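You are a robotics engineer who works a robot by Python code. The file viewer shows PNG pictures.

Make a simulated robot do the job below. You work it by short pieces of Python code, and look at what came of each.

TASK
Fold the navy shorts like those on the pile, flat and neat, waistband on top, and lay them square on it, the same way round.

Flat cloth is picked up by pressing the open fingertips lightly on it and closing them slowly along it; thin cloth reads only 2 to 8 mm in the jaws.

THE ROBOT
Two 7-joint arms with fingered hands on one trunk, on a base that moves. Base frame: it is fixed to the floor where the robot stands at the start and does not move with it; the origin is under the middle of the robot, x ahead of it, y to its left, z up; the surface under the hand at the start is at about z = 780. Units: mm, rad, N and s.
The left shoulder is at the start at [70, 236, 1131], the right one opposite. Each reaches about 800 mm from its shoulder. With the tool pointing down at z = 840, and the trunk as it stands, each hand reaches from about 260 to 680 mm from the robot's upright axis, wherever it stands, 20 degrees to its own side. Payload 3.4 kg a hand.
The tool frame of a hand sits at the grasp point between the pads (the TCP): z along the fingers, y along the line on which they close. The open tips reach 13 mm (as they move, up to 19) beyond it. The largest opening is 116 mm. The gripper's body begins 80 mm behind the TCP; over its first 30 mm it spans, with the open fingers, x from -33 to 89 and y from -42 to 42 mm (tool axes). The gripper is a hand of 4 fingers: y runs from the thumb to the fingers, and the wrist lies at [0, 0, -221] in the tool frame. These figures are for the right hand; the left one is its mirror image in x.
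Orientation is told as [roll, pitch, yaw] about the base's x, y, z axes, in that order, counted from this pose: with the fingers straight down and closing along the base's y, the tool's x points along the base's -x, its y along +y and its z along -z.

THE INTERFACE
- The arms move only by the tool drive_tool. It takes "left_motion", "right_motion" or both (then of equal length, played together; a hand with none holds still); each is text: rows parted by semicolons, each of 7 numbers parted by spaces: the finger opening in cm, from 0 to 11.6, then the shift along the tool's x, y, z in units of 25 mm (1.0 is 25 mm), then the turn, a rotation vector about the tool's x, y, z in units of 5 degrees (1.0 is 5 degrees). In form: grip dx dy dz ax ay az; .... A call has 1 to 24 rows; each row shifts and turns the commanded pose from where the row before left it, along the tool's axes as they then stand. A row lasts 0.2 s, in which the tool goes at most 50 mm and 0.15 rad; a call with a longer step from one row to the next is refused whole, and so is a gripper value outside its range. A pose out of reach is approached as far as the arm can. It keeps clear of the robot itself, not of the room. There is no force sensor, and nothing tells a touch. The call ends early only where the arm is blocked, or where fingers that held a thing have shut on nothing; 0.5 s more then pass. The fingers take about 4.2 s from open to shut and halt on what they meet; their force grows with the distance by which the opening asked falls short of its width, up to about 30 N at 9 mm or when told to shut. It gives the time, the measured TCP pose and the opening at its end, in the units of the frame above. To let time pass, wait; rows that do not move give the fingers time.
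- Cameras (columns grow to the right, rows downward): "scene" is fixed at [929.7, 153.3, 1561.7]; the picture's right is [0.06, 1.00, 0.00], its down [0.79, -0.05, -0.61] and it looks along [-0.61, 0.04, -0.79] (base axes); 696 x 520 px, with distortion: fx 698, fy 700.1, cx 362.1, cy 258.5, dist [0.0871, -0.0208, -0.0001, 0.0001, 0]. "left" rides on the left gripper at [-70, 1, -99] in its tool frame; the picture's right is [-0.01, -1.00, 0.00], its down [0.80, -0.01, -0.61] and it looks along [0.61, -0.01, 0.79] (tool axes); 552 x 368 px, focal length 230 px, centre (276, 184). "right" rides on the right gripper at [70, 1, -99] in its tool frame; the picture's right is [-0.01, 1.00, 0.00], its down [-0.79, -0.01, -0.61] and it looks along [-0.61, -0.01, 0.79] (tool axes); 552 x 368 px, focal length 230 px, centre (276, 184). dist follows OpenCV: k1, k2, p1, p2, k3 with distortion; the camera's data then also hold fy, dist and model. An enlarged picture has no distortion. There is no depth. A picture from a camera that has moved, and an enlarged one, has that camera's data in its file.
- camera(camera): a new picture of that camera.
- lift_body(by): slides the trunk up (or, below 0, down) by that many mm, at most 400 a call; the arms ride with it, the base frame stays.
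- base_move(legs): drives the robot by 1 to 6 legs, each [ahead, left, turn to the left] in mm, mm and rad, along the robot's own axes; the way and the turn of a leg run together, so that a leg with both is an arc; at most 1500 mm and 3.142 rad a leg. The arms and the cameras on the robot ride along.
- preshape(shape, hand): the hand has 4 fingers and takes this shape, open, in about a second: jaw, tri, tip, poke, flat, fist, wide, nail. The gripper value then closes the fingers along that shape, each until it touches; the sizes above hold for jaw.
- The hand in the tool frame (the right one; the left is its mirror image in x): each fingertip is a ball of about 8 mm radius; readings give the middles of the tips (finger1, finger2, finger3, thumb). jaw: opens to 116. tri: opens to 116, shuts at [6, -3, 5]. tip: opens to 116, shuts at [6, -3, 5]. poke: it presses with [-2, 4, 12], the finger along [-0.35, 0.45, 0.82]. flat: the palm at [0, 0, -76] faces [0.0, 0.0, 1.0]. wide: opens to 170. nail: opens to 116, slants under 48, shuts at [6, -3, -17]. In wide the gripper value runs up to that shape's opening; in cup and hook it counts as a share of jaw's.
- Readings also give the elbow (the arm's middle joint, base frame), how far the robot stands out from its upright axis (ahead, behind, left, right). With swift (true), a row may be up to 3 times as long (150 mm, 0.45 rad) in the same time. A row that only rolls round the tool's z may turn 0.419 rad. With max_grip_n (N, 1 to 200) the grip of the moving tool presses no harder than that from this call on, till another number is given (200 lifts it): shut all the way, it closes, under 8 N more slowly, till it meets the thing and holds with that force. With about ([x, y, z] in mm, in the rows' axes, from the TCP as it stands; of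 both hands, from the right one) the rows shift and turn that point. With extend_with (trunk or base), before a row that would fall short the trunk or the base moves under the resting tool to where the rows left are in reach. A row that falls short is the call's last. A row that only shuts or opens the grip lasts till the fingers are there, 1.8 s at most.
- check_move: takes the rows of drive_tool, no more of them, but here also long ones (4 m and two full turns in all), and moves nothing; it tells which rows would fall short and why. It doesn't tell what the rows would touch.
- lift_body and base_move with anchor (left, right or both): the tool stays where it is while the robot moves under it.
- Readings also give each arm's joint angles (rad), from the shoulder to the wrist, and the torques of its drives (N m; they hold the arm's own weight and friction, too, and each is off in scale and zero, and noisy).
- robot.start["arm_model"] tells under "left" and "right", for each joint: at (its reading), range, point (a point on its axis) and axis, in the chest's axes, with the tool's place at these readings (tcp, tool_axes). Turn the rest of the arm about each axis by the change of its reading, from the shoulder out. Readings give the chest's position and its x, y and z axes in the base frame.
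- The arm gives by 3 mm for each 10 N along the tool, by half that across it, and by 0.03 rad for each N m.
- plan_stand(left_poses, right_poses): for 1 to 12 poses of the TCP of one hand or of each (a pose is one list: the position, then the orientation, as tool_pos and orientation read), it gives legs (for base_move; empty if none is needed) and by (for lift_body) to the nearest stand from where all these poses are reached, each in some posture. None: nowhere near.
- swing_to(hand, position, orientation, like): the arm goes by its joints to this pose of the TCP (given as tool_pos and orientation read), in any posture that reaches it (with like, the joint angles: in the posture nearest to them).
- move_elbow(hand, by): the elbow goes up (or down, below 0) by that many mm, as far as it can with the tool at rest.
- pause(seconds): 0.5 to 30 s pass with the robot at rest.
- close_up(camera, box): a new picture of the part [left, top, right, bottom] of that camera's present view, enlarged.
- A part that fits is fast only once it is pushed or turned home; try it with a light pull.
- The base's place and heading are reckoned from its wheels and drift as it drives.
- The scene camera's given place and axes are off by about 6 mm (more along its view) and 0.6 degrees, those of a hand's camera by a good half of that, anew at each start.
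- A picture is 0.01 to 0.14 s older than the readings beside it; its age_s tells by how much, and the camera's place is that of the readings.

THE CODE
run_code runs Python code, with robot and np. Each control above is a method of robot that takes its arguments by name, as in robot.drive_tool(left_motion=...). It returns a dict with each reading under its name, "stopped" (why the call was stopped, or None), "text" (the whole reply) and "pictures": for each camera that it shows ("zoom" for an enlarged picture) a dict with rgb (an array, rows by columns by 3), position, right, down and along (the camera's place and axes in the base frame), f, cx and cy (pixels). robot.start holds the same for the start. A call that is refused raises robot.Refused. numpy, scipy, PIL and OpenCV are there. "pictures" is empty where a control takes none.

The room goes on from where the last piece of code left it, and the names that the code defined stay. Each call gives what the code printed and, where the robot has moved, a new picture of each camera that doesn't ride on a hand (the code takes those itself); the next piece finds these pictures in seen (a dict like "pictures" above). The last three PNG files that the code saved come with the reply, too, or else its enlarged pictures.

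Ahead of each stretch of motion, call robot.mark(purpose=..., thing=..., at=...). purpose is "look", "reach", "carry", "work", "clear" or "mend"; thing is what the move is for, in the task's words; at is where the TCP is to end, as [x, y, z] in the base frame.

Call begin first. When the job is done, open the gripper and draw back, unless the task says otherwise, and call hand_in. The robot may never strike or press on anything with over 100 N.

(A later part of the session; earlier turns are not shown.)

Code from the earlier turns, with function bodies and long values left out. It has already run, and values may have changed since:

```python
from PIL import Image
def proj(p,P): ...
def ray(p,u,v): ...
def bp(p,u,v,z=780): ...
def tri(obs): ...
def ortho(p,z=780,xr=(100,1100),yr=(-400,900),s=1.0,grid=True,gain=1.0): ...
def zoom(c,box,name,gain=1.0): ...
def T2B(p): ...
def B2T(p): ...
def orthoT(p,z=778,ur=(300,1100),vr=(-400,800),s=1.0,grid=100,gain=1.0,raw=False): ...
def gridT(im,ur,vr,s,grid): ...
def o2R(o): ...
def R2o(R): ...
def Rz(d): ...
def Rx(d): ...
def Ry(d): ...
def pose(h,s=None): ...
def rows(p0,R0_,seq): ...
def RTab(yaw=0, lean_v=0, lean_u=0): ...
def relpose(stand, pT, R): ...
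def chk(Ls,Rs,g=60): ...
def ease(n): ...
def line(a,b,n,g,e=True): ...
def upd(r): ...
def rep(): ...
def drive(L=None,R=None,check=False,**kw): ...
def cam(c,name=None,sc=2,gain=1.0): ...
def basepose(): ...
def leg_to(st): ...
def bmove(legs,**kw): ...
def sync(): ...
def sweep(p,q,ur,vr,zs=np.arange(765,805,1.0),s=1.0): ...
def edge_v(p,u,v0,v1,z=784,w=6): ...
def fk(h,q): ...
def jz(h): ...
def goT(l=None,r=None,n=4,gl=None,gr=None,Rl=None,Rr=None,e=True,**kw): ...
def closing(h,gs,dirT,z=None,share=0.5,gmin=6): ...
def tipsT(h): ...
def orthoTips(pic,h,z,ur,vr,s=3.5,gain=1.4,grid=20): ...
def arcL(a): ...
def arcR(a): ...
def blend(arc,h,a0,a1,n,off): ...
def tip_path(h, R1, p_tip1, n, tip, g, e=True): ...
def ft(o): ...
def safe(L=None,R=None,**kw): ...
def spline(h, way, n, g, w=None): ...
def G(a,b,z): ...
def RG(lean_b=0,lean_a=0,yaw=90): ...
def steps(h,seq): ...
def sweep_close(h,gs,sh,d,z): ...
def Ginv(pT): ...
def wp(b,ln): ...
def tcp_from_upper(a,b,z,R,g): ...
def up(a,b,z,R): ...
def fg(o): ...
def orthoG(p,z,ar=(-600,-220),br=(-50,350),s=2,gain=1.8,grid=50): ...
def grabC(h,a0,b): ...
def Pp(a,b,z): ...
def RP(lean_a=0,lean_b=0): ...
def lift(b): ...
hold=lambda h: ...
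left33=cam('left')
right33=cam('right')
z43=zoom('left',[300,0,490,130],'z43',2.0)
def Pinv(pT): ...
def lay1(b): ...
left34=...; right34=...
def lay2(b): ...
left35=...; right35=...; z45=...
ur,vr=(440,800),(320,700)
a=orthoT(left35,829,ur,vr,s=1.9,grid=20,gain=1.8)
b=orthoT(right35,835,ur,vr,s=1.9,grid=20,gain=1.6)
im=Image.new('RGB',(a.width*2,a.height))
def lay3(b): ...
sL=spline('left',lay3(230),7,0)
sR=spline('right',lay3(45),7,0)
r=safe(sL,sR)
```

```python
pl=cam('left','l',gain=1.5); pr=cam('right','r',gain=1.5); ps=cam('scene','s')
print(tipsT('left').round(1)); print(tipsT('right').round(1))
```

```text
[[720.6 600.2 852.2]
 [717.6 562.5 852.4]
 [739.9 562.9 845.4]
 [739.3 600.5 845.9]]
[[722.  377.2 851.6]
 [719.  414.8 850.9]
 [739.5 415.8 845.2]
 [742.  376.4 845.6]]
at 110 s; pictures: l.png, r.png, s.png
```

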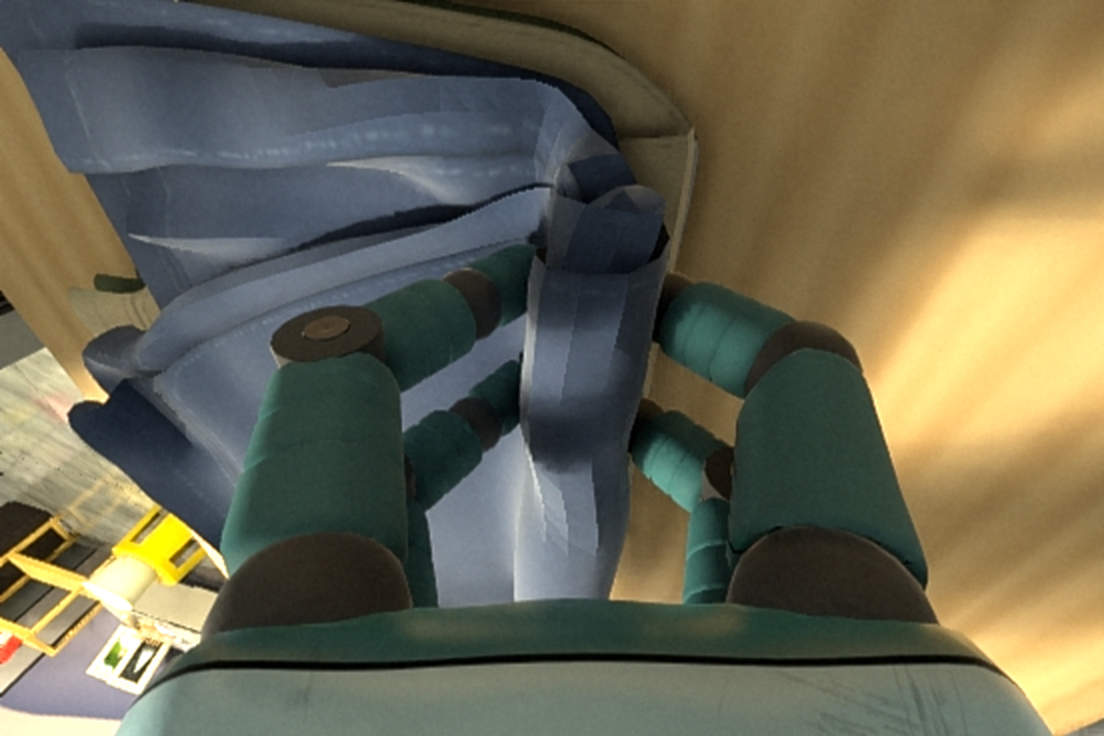

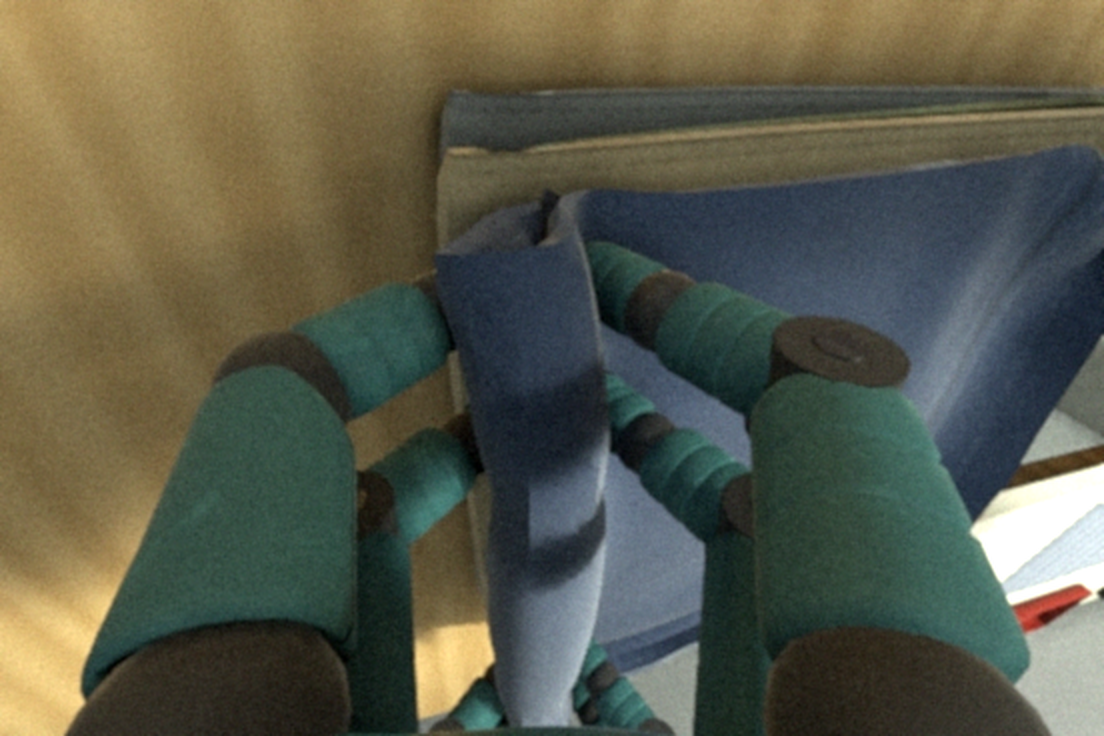

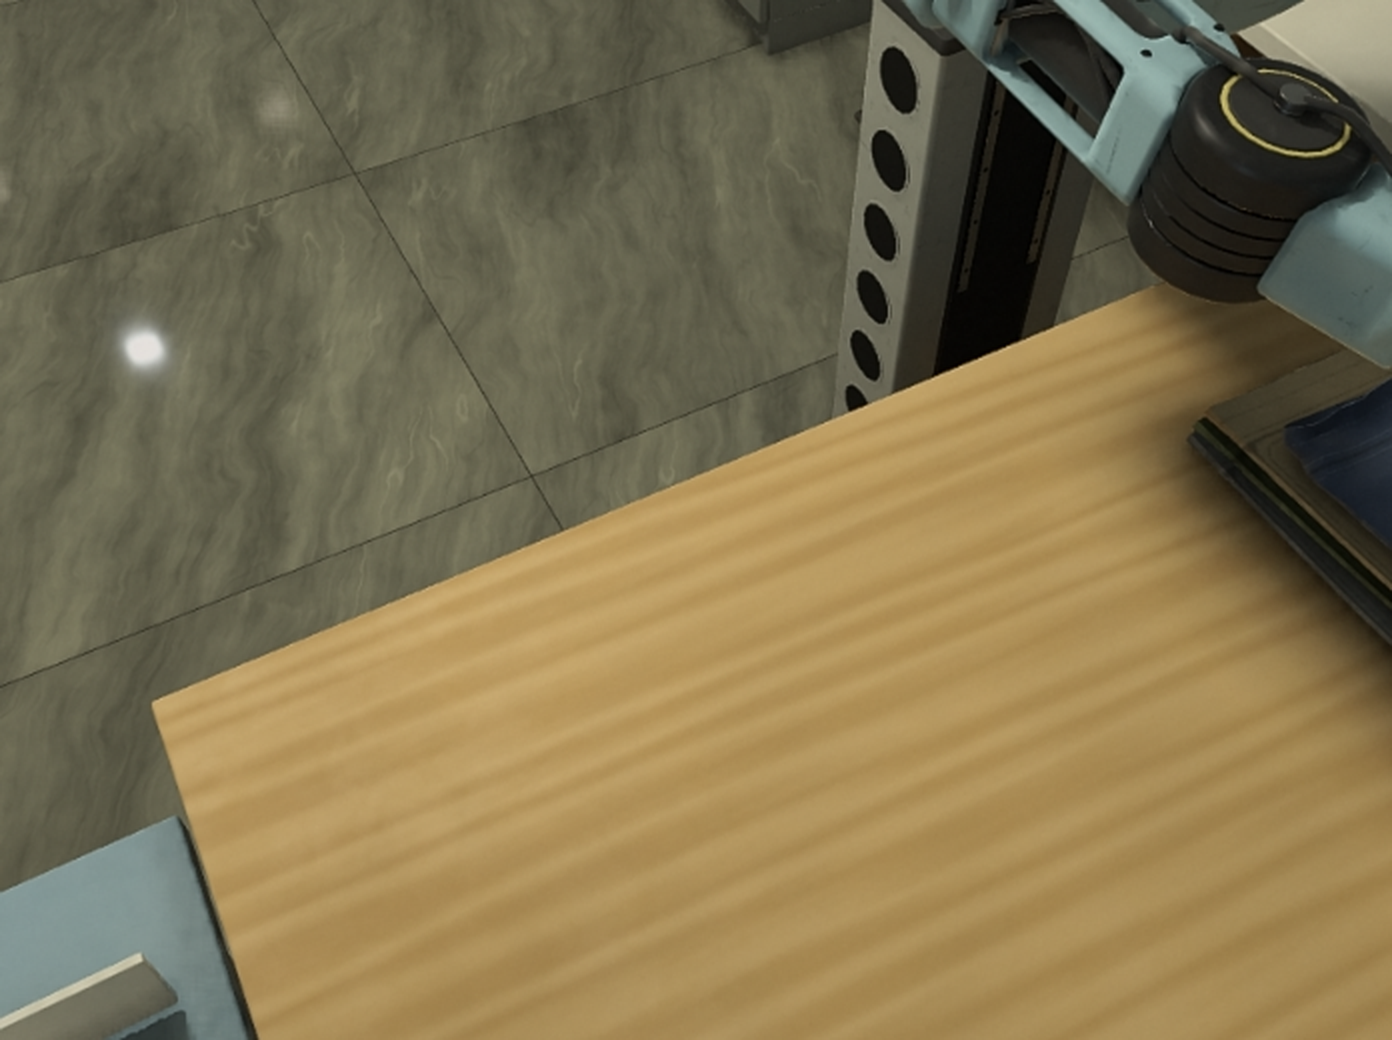

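```python
robot.mark(purpose='clear',thing='navy shorts',at=[float(x) for x in T2B(Pp(259,133,850))])
n=10
gs=list(np.linspace(22,92,n))
L=spline('left',[(Pp(259,226,851),RP(8))],n,gs)
R=spline('right',[(Pp(259,41,851),RP(8))],n,gs)
print(steps('left',L),steps('right',R))
r=safe(L,R)
pl=cam('left','l',gain=1.5); pr=cam('right','r',gain=1.5)
print(tipsT('left').round(1)); print(tipsT('right').round(1))
```

```text
(np.float64(1.0), 0.018) (np.float64(1.0), 0.018)
t 112.6 stopped None base [185.7 460.3] 1.2 chest z 1131.4
left T [736.8 581.5 851.7] err [-0.  -0.1  0.7] [-0.    0.19  0.11] grip 93.2 tips [[-18.9, 53.2, 4.7], [18.8, 52.7, 4.8], [18.9, -53.5, 5.5], [-19.4, -53.9, 5.1]]
   q [1.717, 0.243, -2.072, 1.037, -1.105, 1.363, 0.67] tau [13.25, -0.17, 4.87, -2.35, 0.06, 0.1, 0.03] elb [ 521.  745. 1157.]
right T [739.6 395.8 851.2] err [ 0.2 -0.8  0.2] [-0.01  0.42  0.11] grip 92.1 tips [[19.4, 53.8, 5.2], [-18.8, 54.2, 5.6], [-18.8, -53.7, 5.5], [18.9, -54.2, 5.0]]
   q [1.545, 0.192, -1.747, 0.951, 1.754, -1.511, -2.395] tau [14.79, 0.02, 5.32, -1.15, -0.08, -0.04, 0.1] elb [ 533.  207. 1119.]
[[683.2 599.6 854.6]
 [684.2 561.9 854.5]
 [789.2 563.4 838.6]
 [789.1 601.7 839. ]]
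[[685.9 375.6 853.9]
 [684.8 413.8 853.6]
 [791.6 415.5 837.9]
 [792.8 377.8 838.3]]
at 113 s; pictures: scene, l.png, r.png
```

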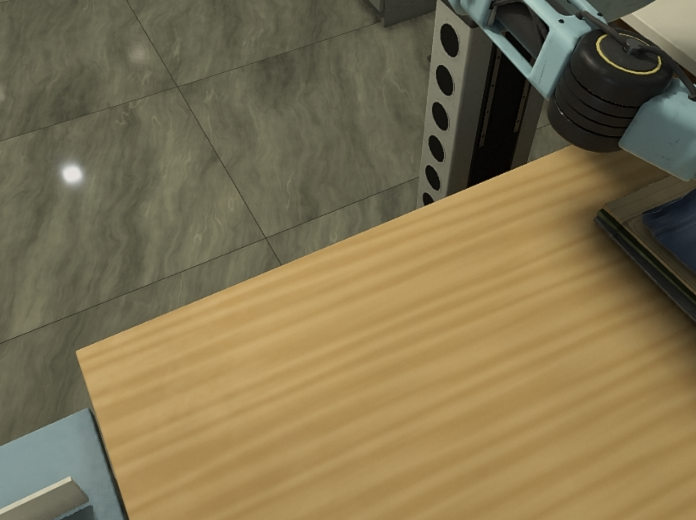

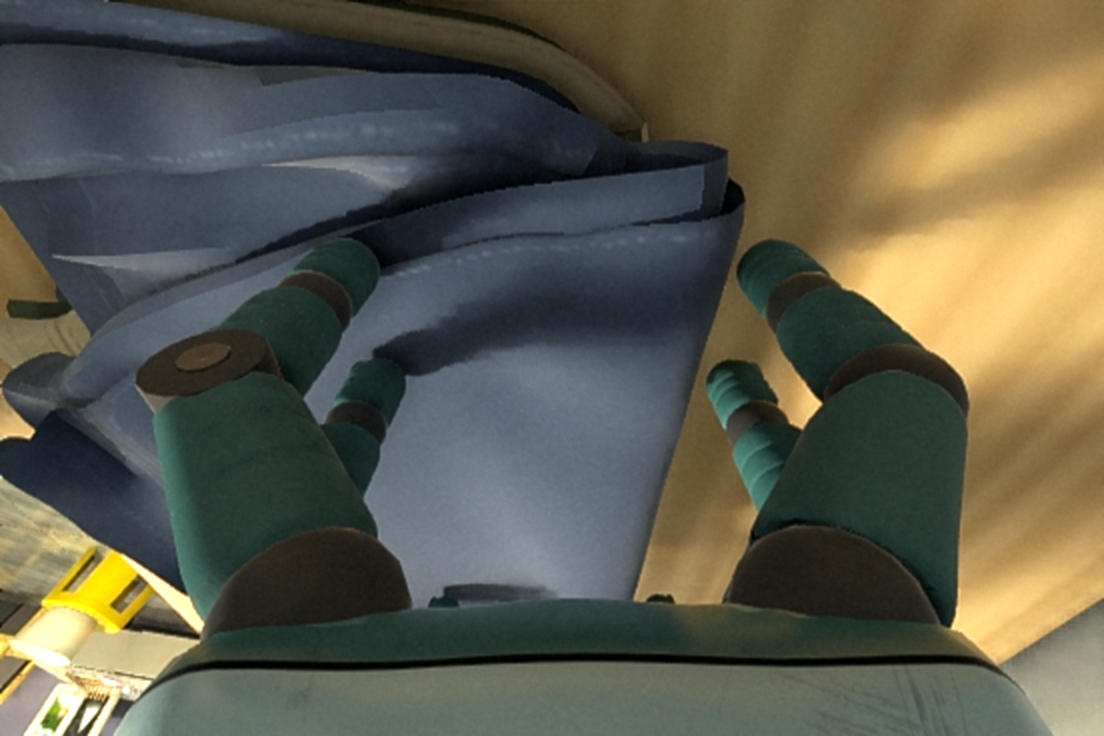

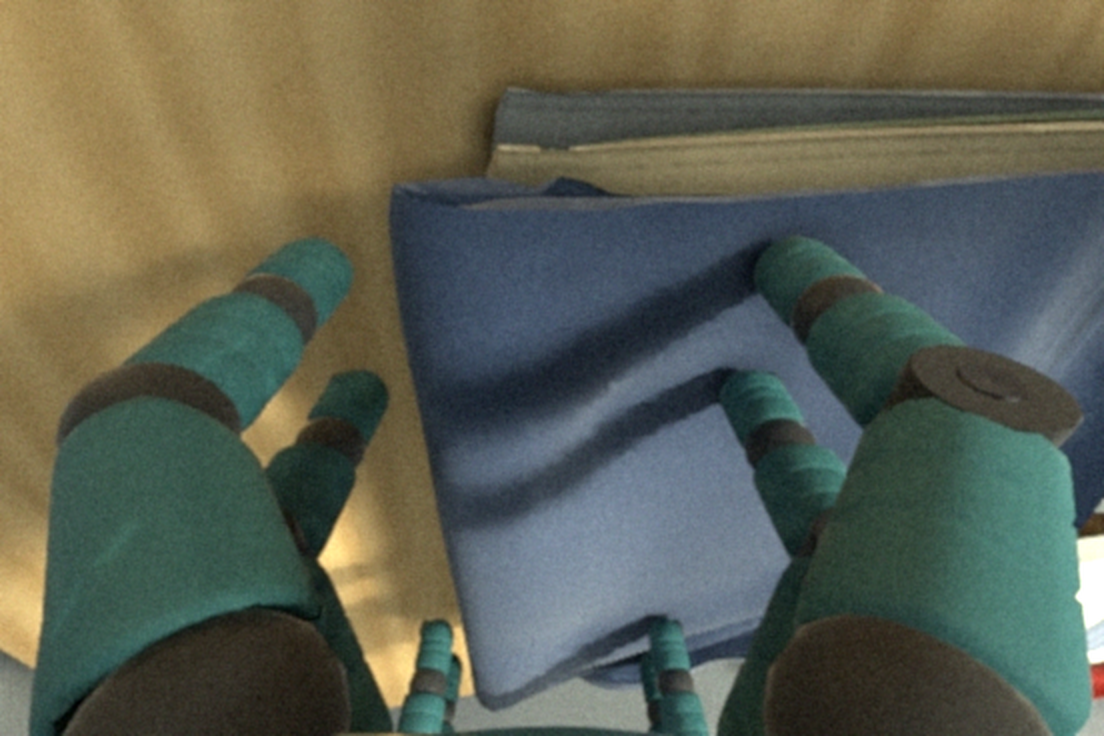

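```python
robot.mark(purpose='reach',thing='waistband of the navy shorts',at=[float(x) for x in T2B(Pp(110,120,945))])
n=10
L=spline('left',[(Pp(252,226,885),RP(8)),(Pp(205,220,930),RP(5)),(Pp(110,205,945),RP(0))],n,92)
R=spline('right',[(Pp(252,41,885),RP(8)),(Pp(205,41,930),RP(5)),(Pp(110,41,945),RP(0))],n,92)
print(steps('left',L),steps('right',R))
r=safe(L,R)
pl=cam('left','l',gain=1.5); pr=cam('right','r',gain=1.5)
```

```text
(np.float64(29.8), 0.026) (np.float64(29.7), 0.026)
t 115.2 stopped None base [185.7 460.3] 1.2 chest z 1131.6
left T [587.6 557.9 944.9] err [-0.5 -0.6 -0.1] [ 0.   -0.11  0.11] grip 93.6 tips [[-18.9, 53.2, 4.7], [18.8, 52.7, 4.8], [18.9, -53.5, 5.5], [-19.4, -53.9, 5.1]]
   q [2.15, 0.548, -2.066, 1.988, -1.175, 1.239, 1.248] tau [9.49, -0.19, 5.89, -2.31, -0.07, -0.12, 0.05] elb [ 462.  823. 1255.]
right T [590.2 392.8 945.7] err [-0.2 -1.8  0.7] [-0.11 -0.   -0.01] grip 92.1 tips [[19.0, 53.9, 5.0], [-18.8, 54.2, 5.6], [-18.8, -53.7, 5.5], [18.9, -54.2, 5.0]]
   q [1.777, 0.593, -1.669, 1.962, 1.731, -1.524, -1.78] tau [11.62, -0.66, 6.46, -2.44, -0.1, -0.12, 0.08] elb [ 500.  101. 1178.]
at 115 s; pictures: scene, l.png, r.png
```

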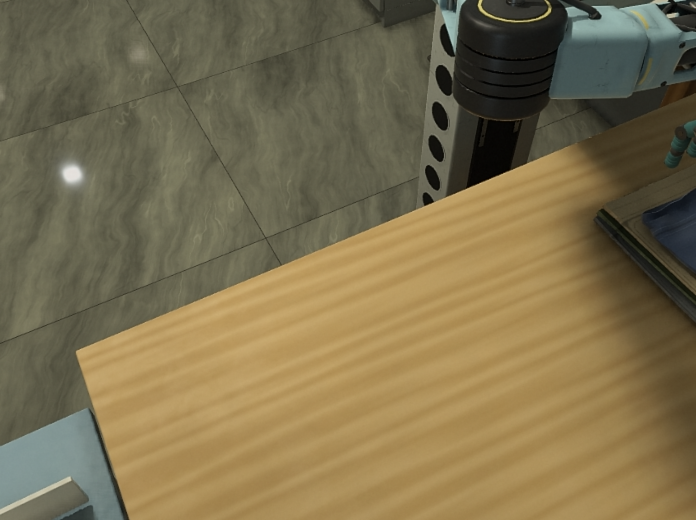

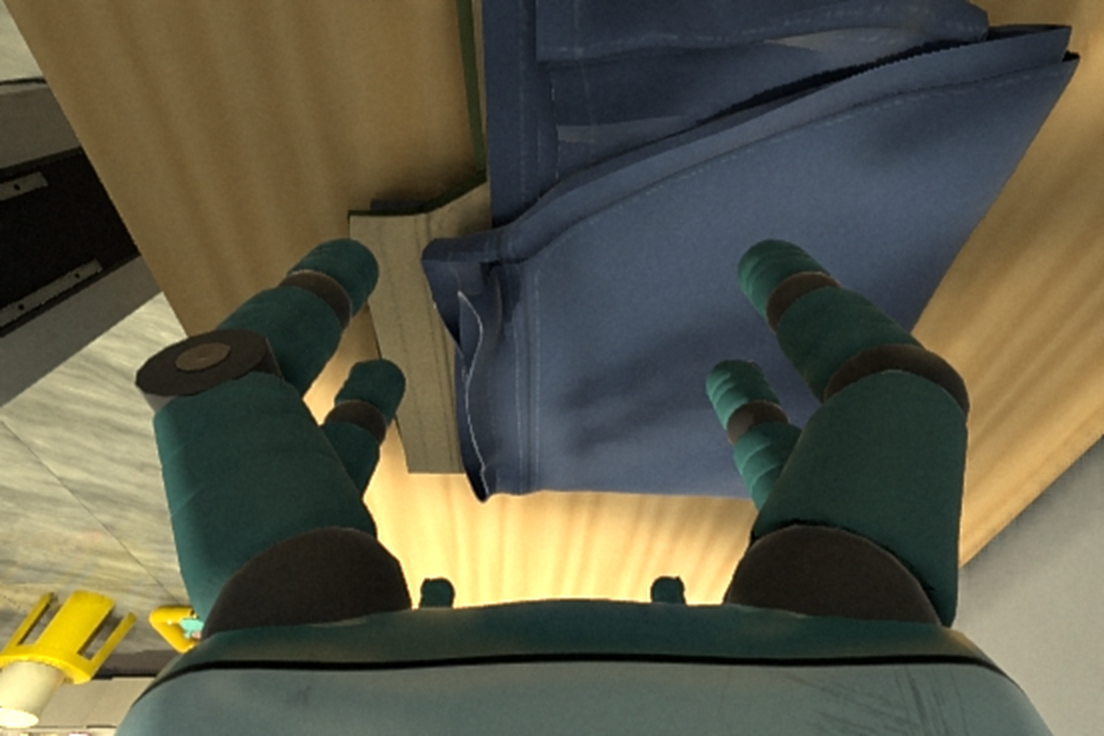

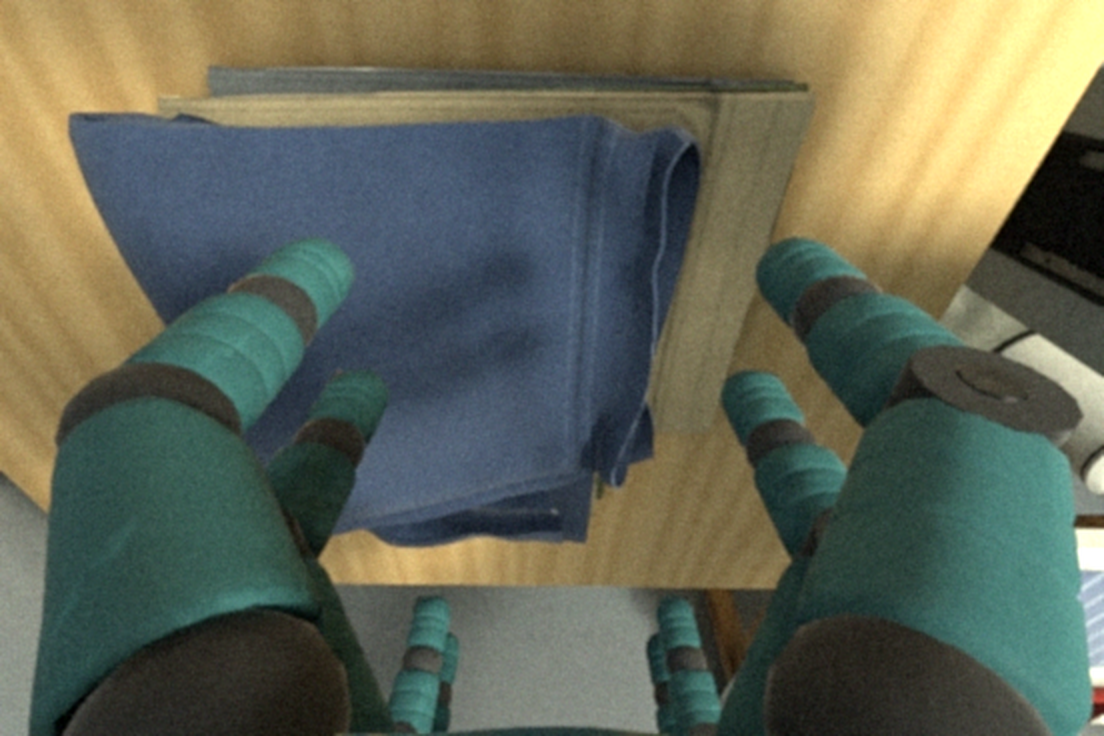

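```python
PL1,PR1=pl,pr
zl=zoom('left',[160,80,340,260],'zl',2.0)
zr=zoom('right',[230,40,420,280],'zr',1.6)
a=orthoT(pl,z=832,ur=(440,820),vr=(310,700),s=1.6,grid=50,gain=1.8)
b=orthoT(pr,z=836,ur=(440,820),vr=(310,700),s=1.6,grid=50,gain=1.6)
im=Image.new('RGB',(a.width*2,a.height)); im.paste(a,(0,0)); im.paste(b,(a.width,0)); im.save('o.png')
```

```text
zl (368, 552, 3) {'position': array([ 264.7,  817.3, 1044.4]), 'right': array([0.8959, 0.4443, 0.0021]), 'down': array([ 0.3525, -0.7137,  0.6053]), 'along': array([ 0.2704, -0.5415, -0.796 ]), 'f': 469.8, 'cx': 329.2, 'cy': 212.6, 'age_s': 0.046}
zr (368, 552, 3) {'position': array([ 398.9,  542.5, 1044.3]), 'right': array([-0.9049, -0.4255, -0.0014]), 'down': array([-0.3392,  0.719 ,  0.6065]), 'along': array([-0.257 ,  0.5494, -0.795 ]), 'f': 352.3, 'cx': 200.9, 'cy': 220.8, 'age_s': 0.053}
at 115 s; pictures: zl.png, zr.png, o.png
```

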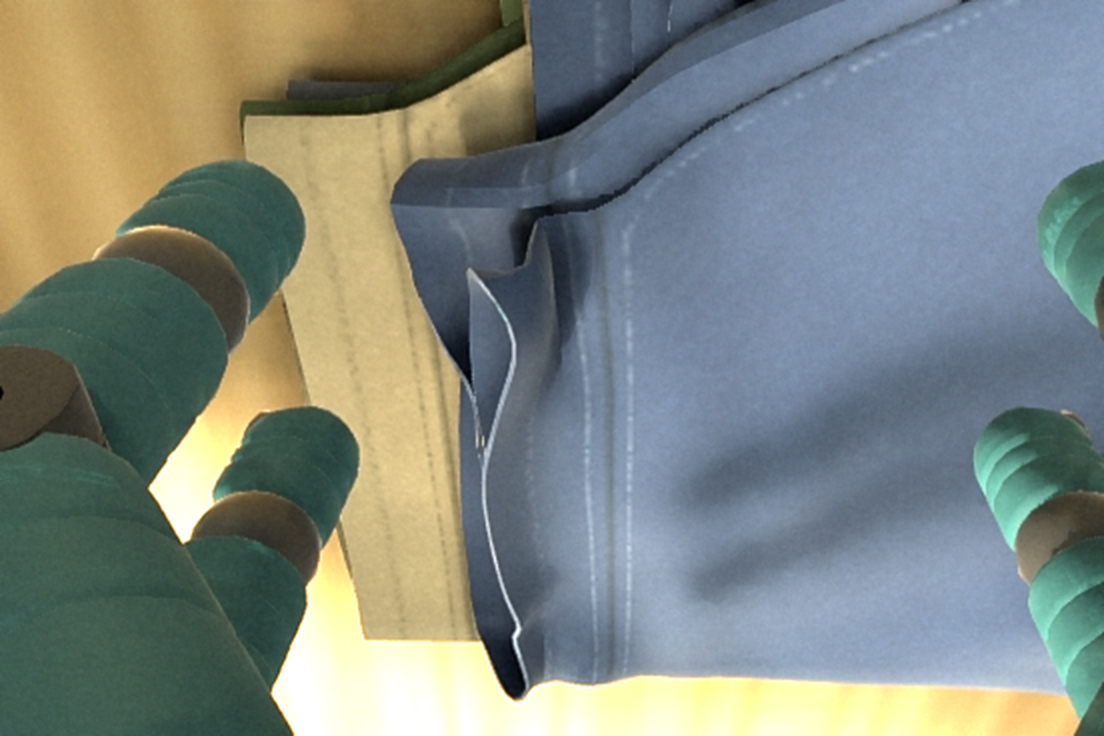

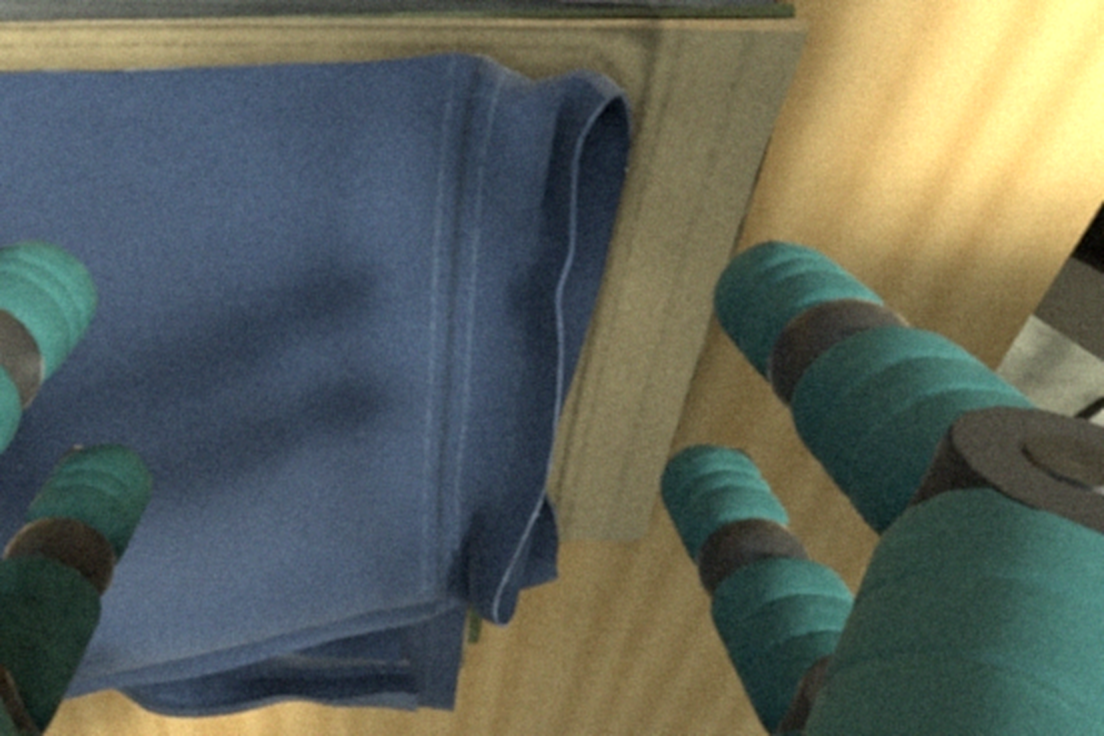

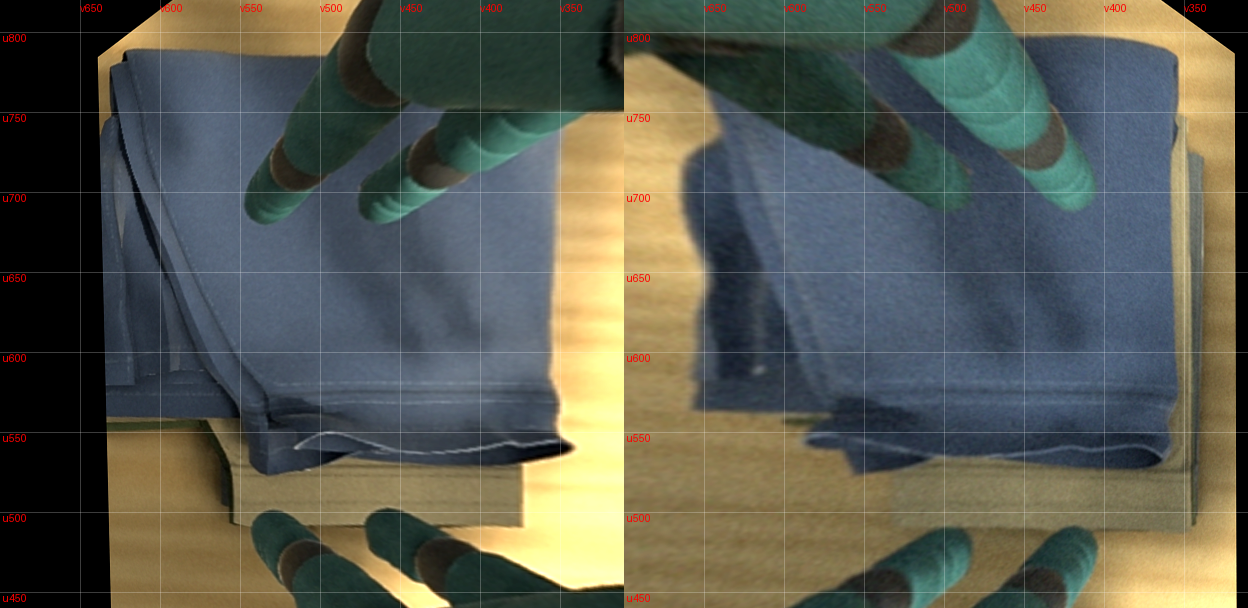

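```python
def T2(a,b,p1=None,p2=None):
    p1=p1 or pl; p2=p2 or pr
    return ft([(p1,a[0]/2,a[1]/2),(p2,b[0]/2,b[1]/2)])
print('pile near-left',T2((246,116),(641,540),zl,zr))
print('pile near-right',T2((365,639),(805,32),zl,zr))
print('navy R corner',T2((391,203),(557,577),zl,zr))
print('navy L corner',T2((470,269),(497,622),zl,zr))
print('navy centre',T2((517,697),(615,97),zl,zr))
print('stitch right end',T2((628,678),(450,58),zl,zr))
print('stitch left end',T2((630,222),(428,588),zl,zr))
print('split',T2((484,455),(545,495),zl,zr))
for z in (820,830,840):
    print(z,'L fold corner',B2T(bp(pl,1078/2,58/2,z)).round(0),'R fold corner',B2T(bp(pr,70/2,116/2,z)).round(0),'pile far right',B2T(bp(pr,160/2,98/2,z)).round(0),'hem',B2T(bp(pl,487/2,100/2,z)).round(0),B2T(bp(pl,540/2,30/2,z)).round(0))
```

```text
pile near-left (array([485.9, 548.6, 819.6]), [array([-5.5,  0.8]), array([-2.9, -0.7])])
pile near-right (array([480.5, 351.4, 815.5]), [array([-4.2,  1.5]), array([-6.1, -0.1])])
navy R corner (array([527.9, 540.8, 849.3]), [array([-1.8,  0.2]), array([-1. , -0.2])])
navy L corner (array([552.2, 538.6, 874.4]), [array([ 5.7, -0.5]), array([3. , 0.5])])
navy centre (array([540.6, 362. , 847.9]), [array([-5.7,  1.3]), array([-7.9, -0.1])])
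stitch right end (array([579.9, 355.6, 833.5]), [array([-2.4,  0.1]), array([-3.2,  0.1])])
stitch left end (array([580.8, 540.6, 855.7]), [array([-2.,  0.]), array([-1.1, -0. ])])
split (array([544.2, 482. , 865.1]), [array([-4.4,  0.7]), array([-3.2, -0.4])])
820 L fold corner [800. 621. 820.] R fold corner [800. 358. 820.] pile far right [757. 351. 820.] hem [559. 601. 820.] [581. 625. 820.]
830 L fold corner [790. 622. 830.] R fold corner [791. 356. 830.] pile far right [750. 350. 830.] hem [560. 602. 830.] [581. 625. 830.]
840 L fold corner [781. 622. 840.] R fold corner [781. 355. 840.] pile far right [743. 348. 840.] hem [561. 603. 840.] [582. 625. 840.]
at 115 s; pictures: none, as the robot has not moved
```

```python
def TP(u,v,z): return np.array([u,v,z],float)
for lean in (-25,-20,-15):
    L=spline('left',[(TP(545,512,890),RP(lean)),(TP(540,512,851),RP(lean)),(TP(494,512,845),RP(lean)),(TP(450,512,840),RP(10))],20,50,w=[1,1,1,1])
    R=spline('right',[(TP(545,390,890),RP(lean)),(TP(540,390,851),RP(lean)),(TP(494,390,845),RP(lean)),(TP(450,390,840),RP(10))],20,50,w=[1,1,1,1])
    print(lean,steps('left',L),drive(L,R,check=True))
# profile points of the waistband edge along v
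zl2=zoom('left',[215,130,305,260],'zl',2.2)
zr2=zoom('right',[280,50,380,170],'zr',1.9)
zs=zoom('scene',[590,160,696,280],'zs',2.2)
```

```text
-25 (np.float64(18.3), 0.146) every row is in reach
-20 (np.float64(18.3), 0.125) every row is in reach
-15 (np.float64(18.3), 0.104) every row is in reach
zl (368, 552, 3) {'position': array([ 264.7,  817.3, 1044.4]), 'right': array([0.8959, 0.4443, 0.0021]), 'down': array([ 0.3525, -0.7137,  0.6053]), 'along': array([ 0.2704, -0.5415, -0.796 ]), 'f': 650.5, 'cx': 321.3, 'cy': 152.9, 'age_s': 0.046}
zr (368, 552, 3) {'position': array([ 398.9,  542.5, 1044.3]), 'right': array([-0.9049, -0.4255, -0.0014]), 'down': array([-0.3392,  0.719 ,  0.6065]), 'along': array([-0.257 ,  0.5494, -0.795 ]), 'f': 704.7, 'cx': 110.4, 'cy': 410.9, 'age_s': 0.053}
zs (517, 696, 3) {'position': array([ 929.7,  153.3, 1561.7]), 'right': array([0.0581, 0.9983, 0.    ]), 'down': array([ 0.793 , -0.0461, -0.6075]), 'along': array([-0.6065,  0.0353, -0.7943]), 'f': 3046.8, 'cx': -856.1, 'cy': 424.2, 'age_s': 0.049}
at 115 s; pictures: scene, zl.png, zr.png, zs.png
```

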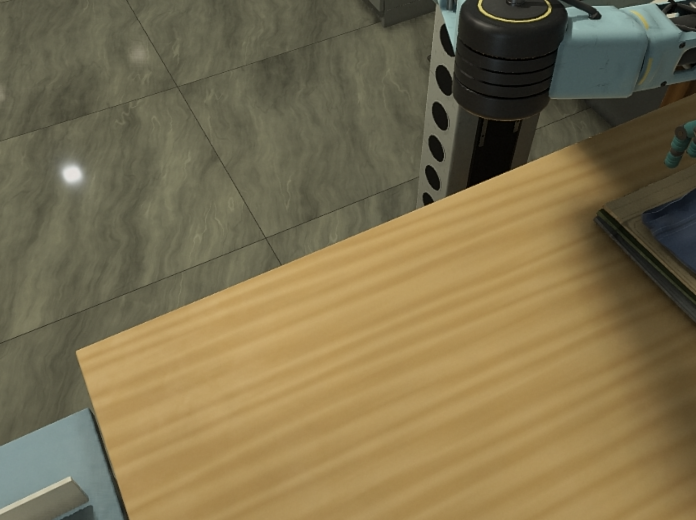

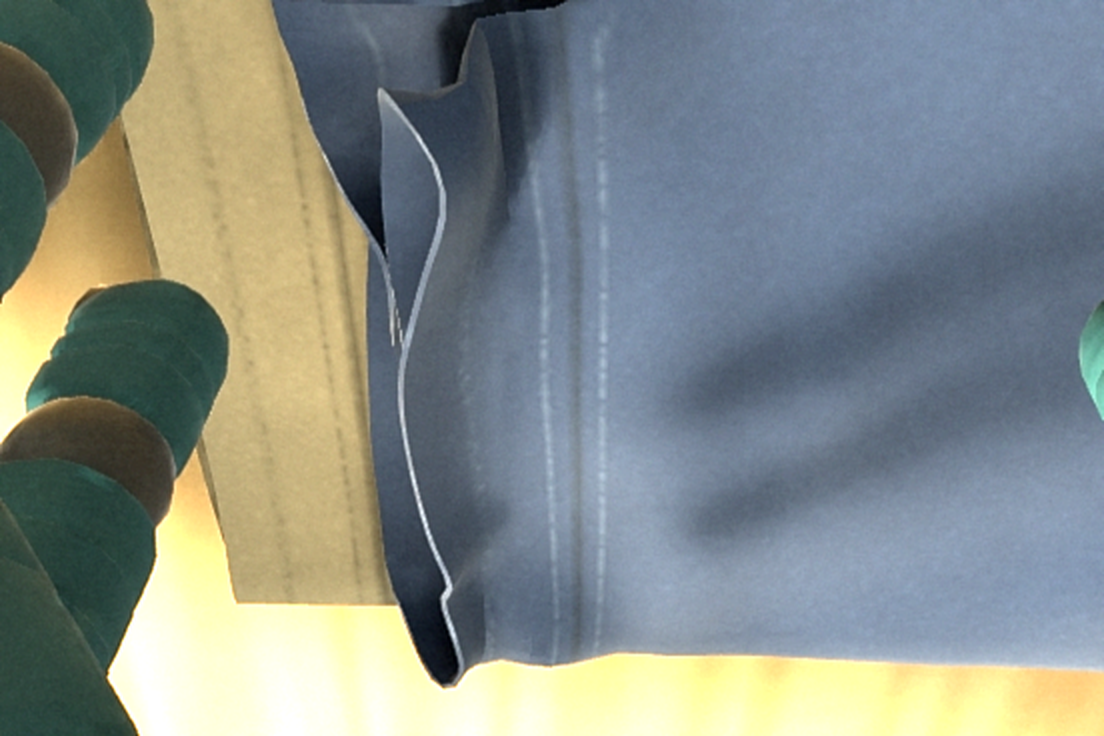

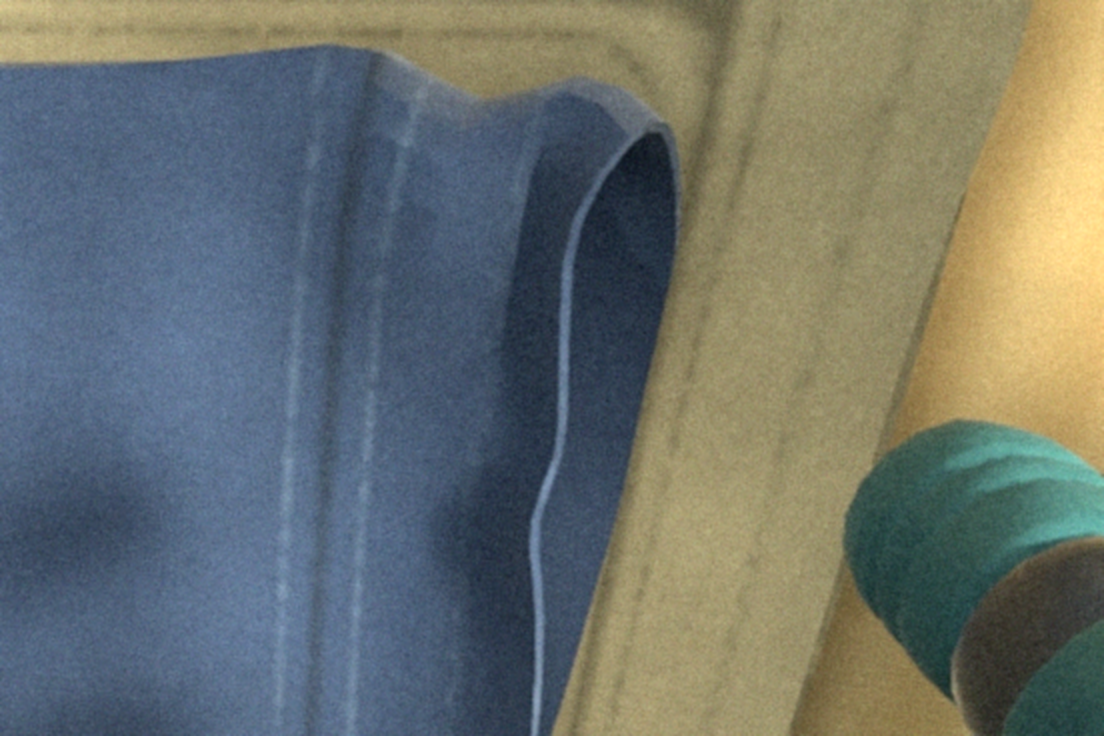

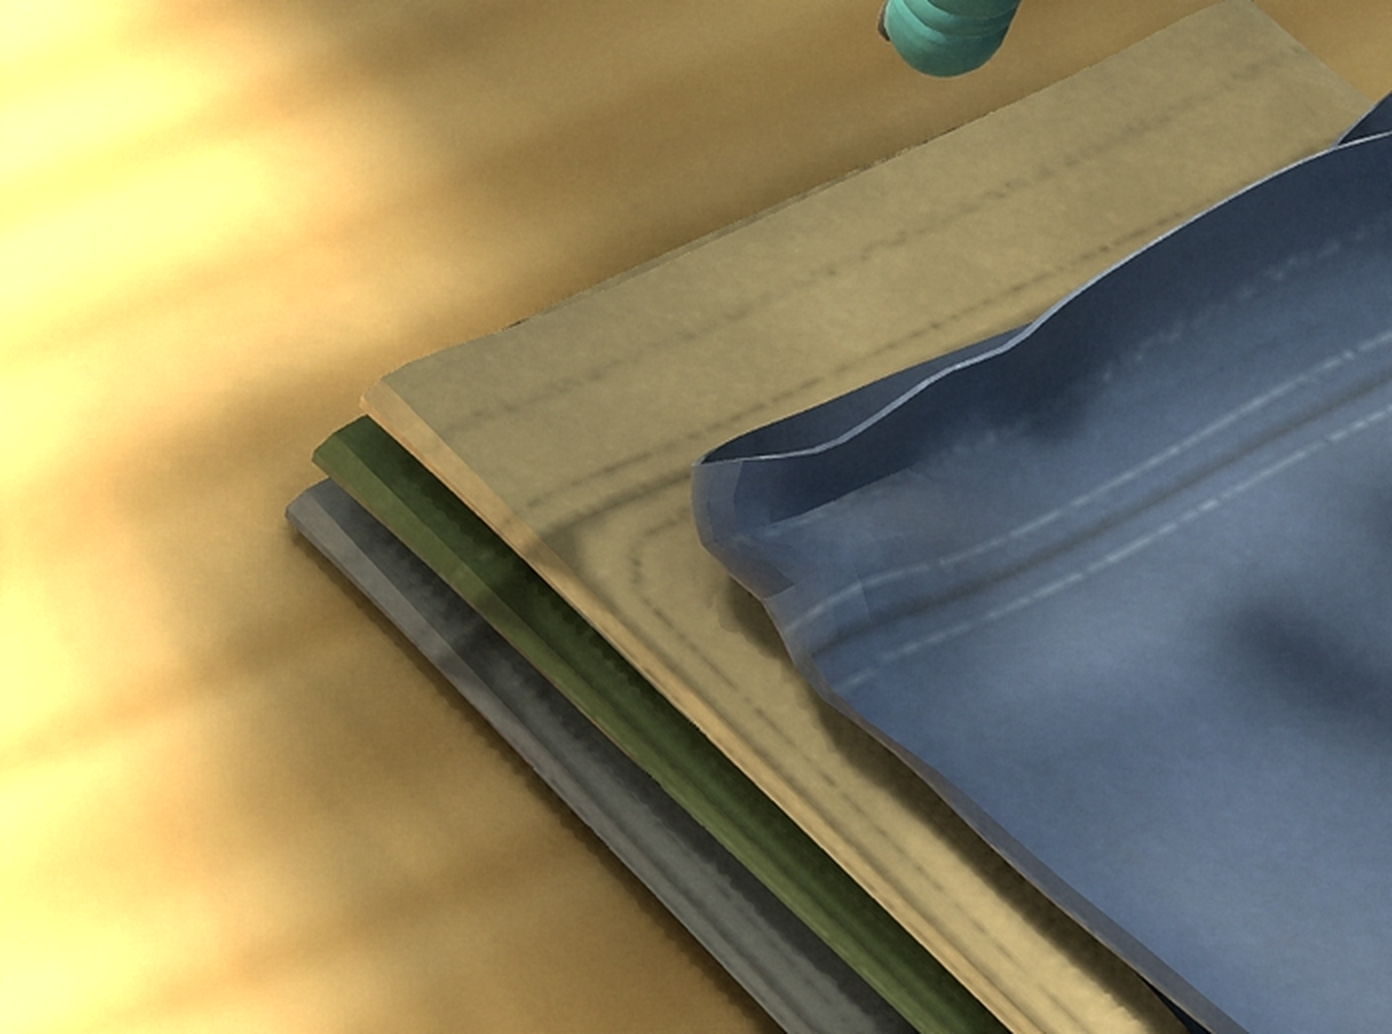

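```python
for lean,l2 in ((-30,-30),(-35,-35),(-35,-45),(-40,-55)):
    L=spline('left',[(TP(545,512,890),RP(lean)),(TP(540,512,851),RP(lean)),(TP(494,512,840),RP(l2))],20,50,w=[2,1,1])
    R=spline('right',[(TP(545,390,890),RP(lean)),(TP(540,390,851),RP(lean)),(TP(494,390,840),RP(l2))],20,50,w=[2,1,1])
    print(lean,l2,steps('left',L),drive(L,R,check=True))
```

```text
-30 -30 (np.float64(13.5), 0.078) right hand would fall short: row 18, 20 (row 18: joint 4 at its end (1 is at the shoulder); short by 9.0 mm and 0.0 rad; the last pose is in reach with the trunk moved by 50.0 mm; with extend_with the robot looks for a place from which the rows are in reach)
-35 -35 (np.float64(13.5), 0.091) right hand would fall short: row 17, 18, 20 (row 17: joint 4 at its end (1 is at the shoulder); short by 10.0 mm and 0.0 rad; the last pose is in reach with the trunk moved by 50.0 mm; with extend_with the robot looks for a place from which the rows are in reach)
-35 -45 (np.float64(13.5), 0.091) left hand would fall short: row 18, 19 (row 18: the arm would meet the robot's body; short by 4.0 mm and 0.017 rad; the last pose is in reach with the trunk moved by 50.0 mm; with extend_with the robot looks for a place from which the rows are in reach) | right hand would fall short: row 16, 17, 18, 20 (row 16: joint 4 at its end (1 is at the shoulder); short by 6.0 mm and 0.017 rad; the last pose is in reach with the trunk moved by 100.0 mm; with extend_with the robot looks for a place from which the rows are in reach)
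-40 -55 (np.float64(13.5), 0.104) left hand would fall short: row 17, 18, 19 (row 17: the arm would meet the robot's body; short by 10.0 mm and 0.052 rad; the last pose is in reach with the trunk moved by 50.0 mm; with extend_with the robot looks for a place from which the rows are in reach) | right hand would fall short: row 10, 15, 16, 17, 18, 19 (row 10: joint 4 at its end (1 is at the shoulder); short by 10.0 mm and 0.105 rad; the last pose is in reach with the trunk moved by 50.0 mm; with extend_with the robot looks for a place from which the rows are in reach)
at 115 s; pictures: scene
```

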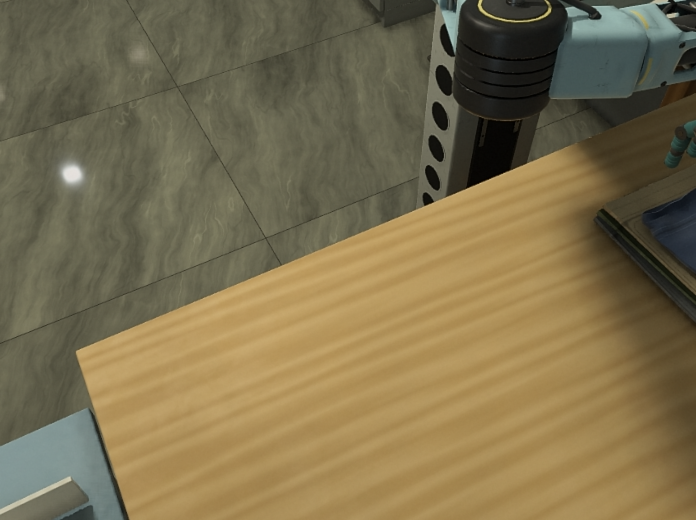

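```python
robot.mark(purpose='reach',thing='waistband of the navy shorts',at=[float(x) for x in T2B(TP(541,450,851))])
n=10
gs=list(np.linspace(86,52,7))+[52]*3
L=spline('left',[(TP(548,516,905),RP(-18)),(TP(541,511,853),RP(-22))],n,gs)
R=spline('right',[(TP(548,389,905),RP(-18)),(TP(541,389,850),RP(-22))],n,gs)
print(steps('left',L),steps('right',R))
r=safe(L,R)
pl=cam('left','l',gain=2.0); pr=cam('right','r',gain=1.8)
zs=zoom('scene',[590,160,696,280],'zs',2.2)
print(tipsT('left').round(1)); print(tipsT('right').round(1))
```

```text
(np.float64(17.6), 0.081) (np.float64(15.8), 0.091)
t 117.8 stopped None base [185.7 460.3] 1.2 chest z 1132.1
left T [540.7 510.1 853.3] err [-0.3 -0.9  0.3] [ 0.23 -0.11  0.22] grip 51.8 tips [[-19.8, 34.1, 4.7], [19.2, 34.6, 3.8], [19.2, -33.6, 5.7], [-19.4, -34.0, 4.3]]
   q [2.142, 0.183, -2.243, 2.302, -1.885, 0.984, 2.149] tau [7.48, 1.3, 4.52, -1.4, -0.18, 0.1, -0.05] elb [ 490.  731. 1265.]
right T [540.  387.8 851.3] err [-1.  -1.2  1.3] [-0.12  0.28 -0.12] grip 51.1 tips [[19.0, 33.3, 4.0], [-19.6, 31.2, 4.2], [-18.6, -33.4, 3.9], [18.7, -34.0, 5.7]]
   q [1.689, 0.588, -1.963, 2.396, 1.021, -1.393, -1.232] tau [8.21, -0.1, 4.55, -0.71, -0.15, -0.05, 0.04] elb [ 504.  101. 1150.]
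zs (517, 696, 3) {'position': array([ 929.7,  153.3, 1561.7]), 'right': array([0.0581, 0.9983, 0.    ]), 'down': array([ 0.793 , -0.0461, -0.6075]), 'along': array([-0.6065,  0.0353, -0.7943]), 'f': 3046.8, 'cx': -856.1, 'cy': 424.2, 'age_s': 0.037}
[[510.6 529.4 836.2]
 [510.4 490.4 836.7]
 [574.3 491.4 860.6]
 [573.5 530.  862.2]]
[[510.8 368.4 835.3]
 [512.3 407.1 835.8]
 [572.2 406.8 860. ]
 [573.9 369.5 858.6]]
at 118 s; pictures: scene, l.png, r.png, zs.png
```

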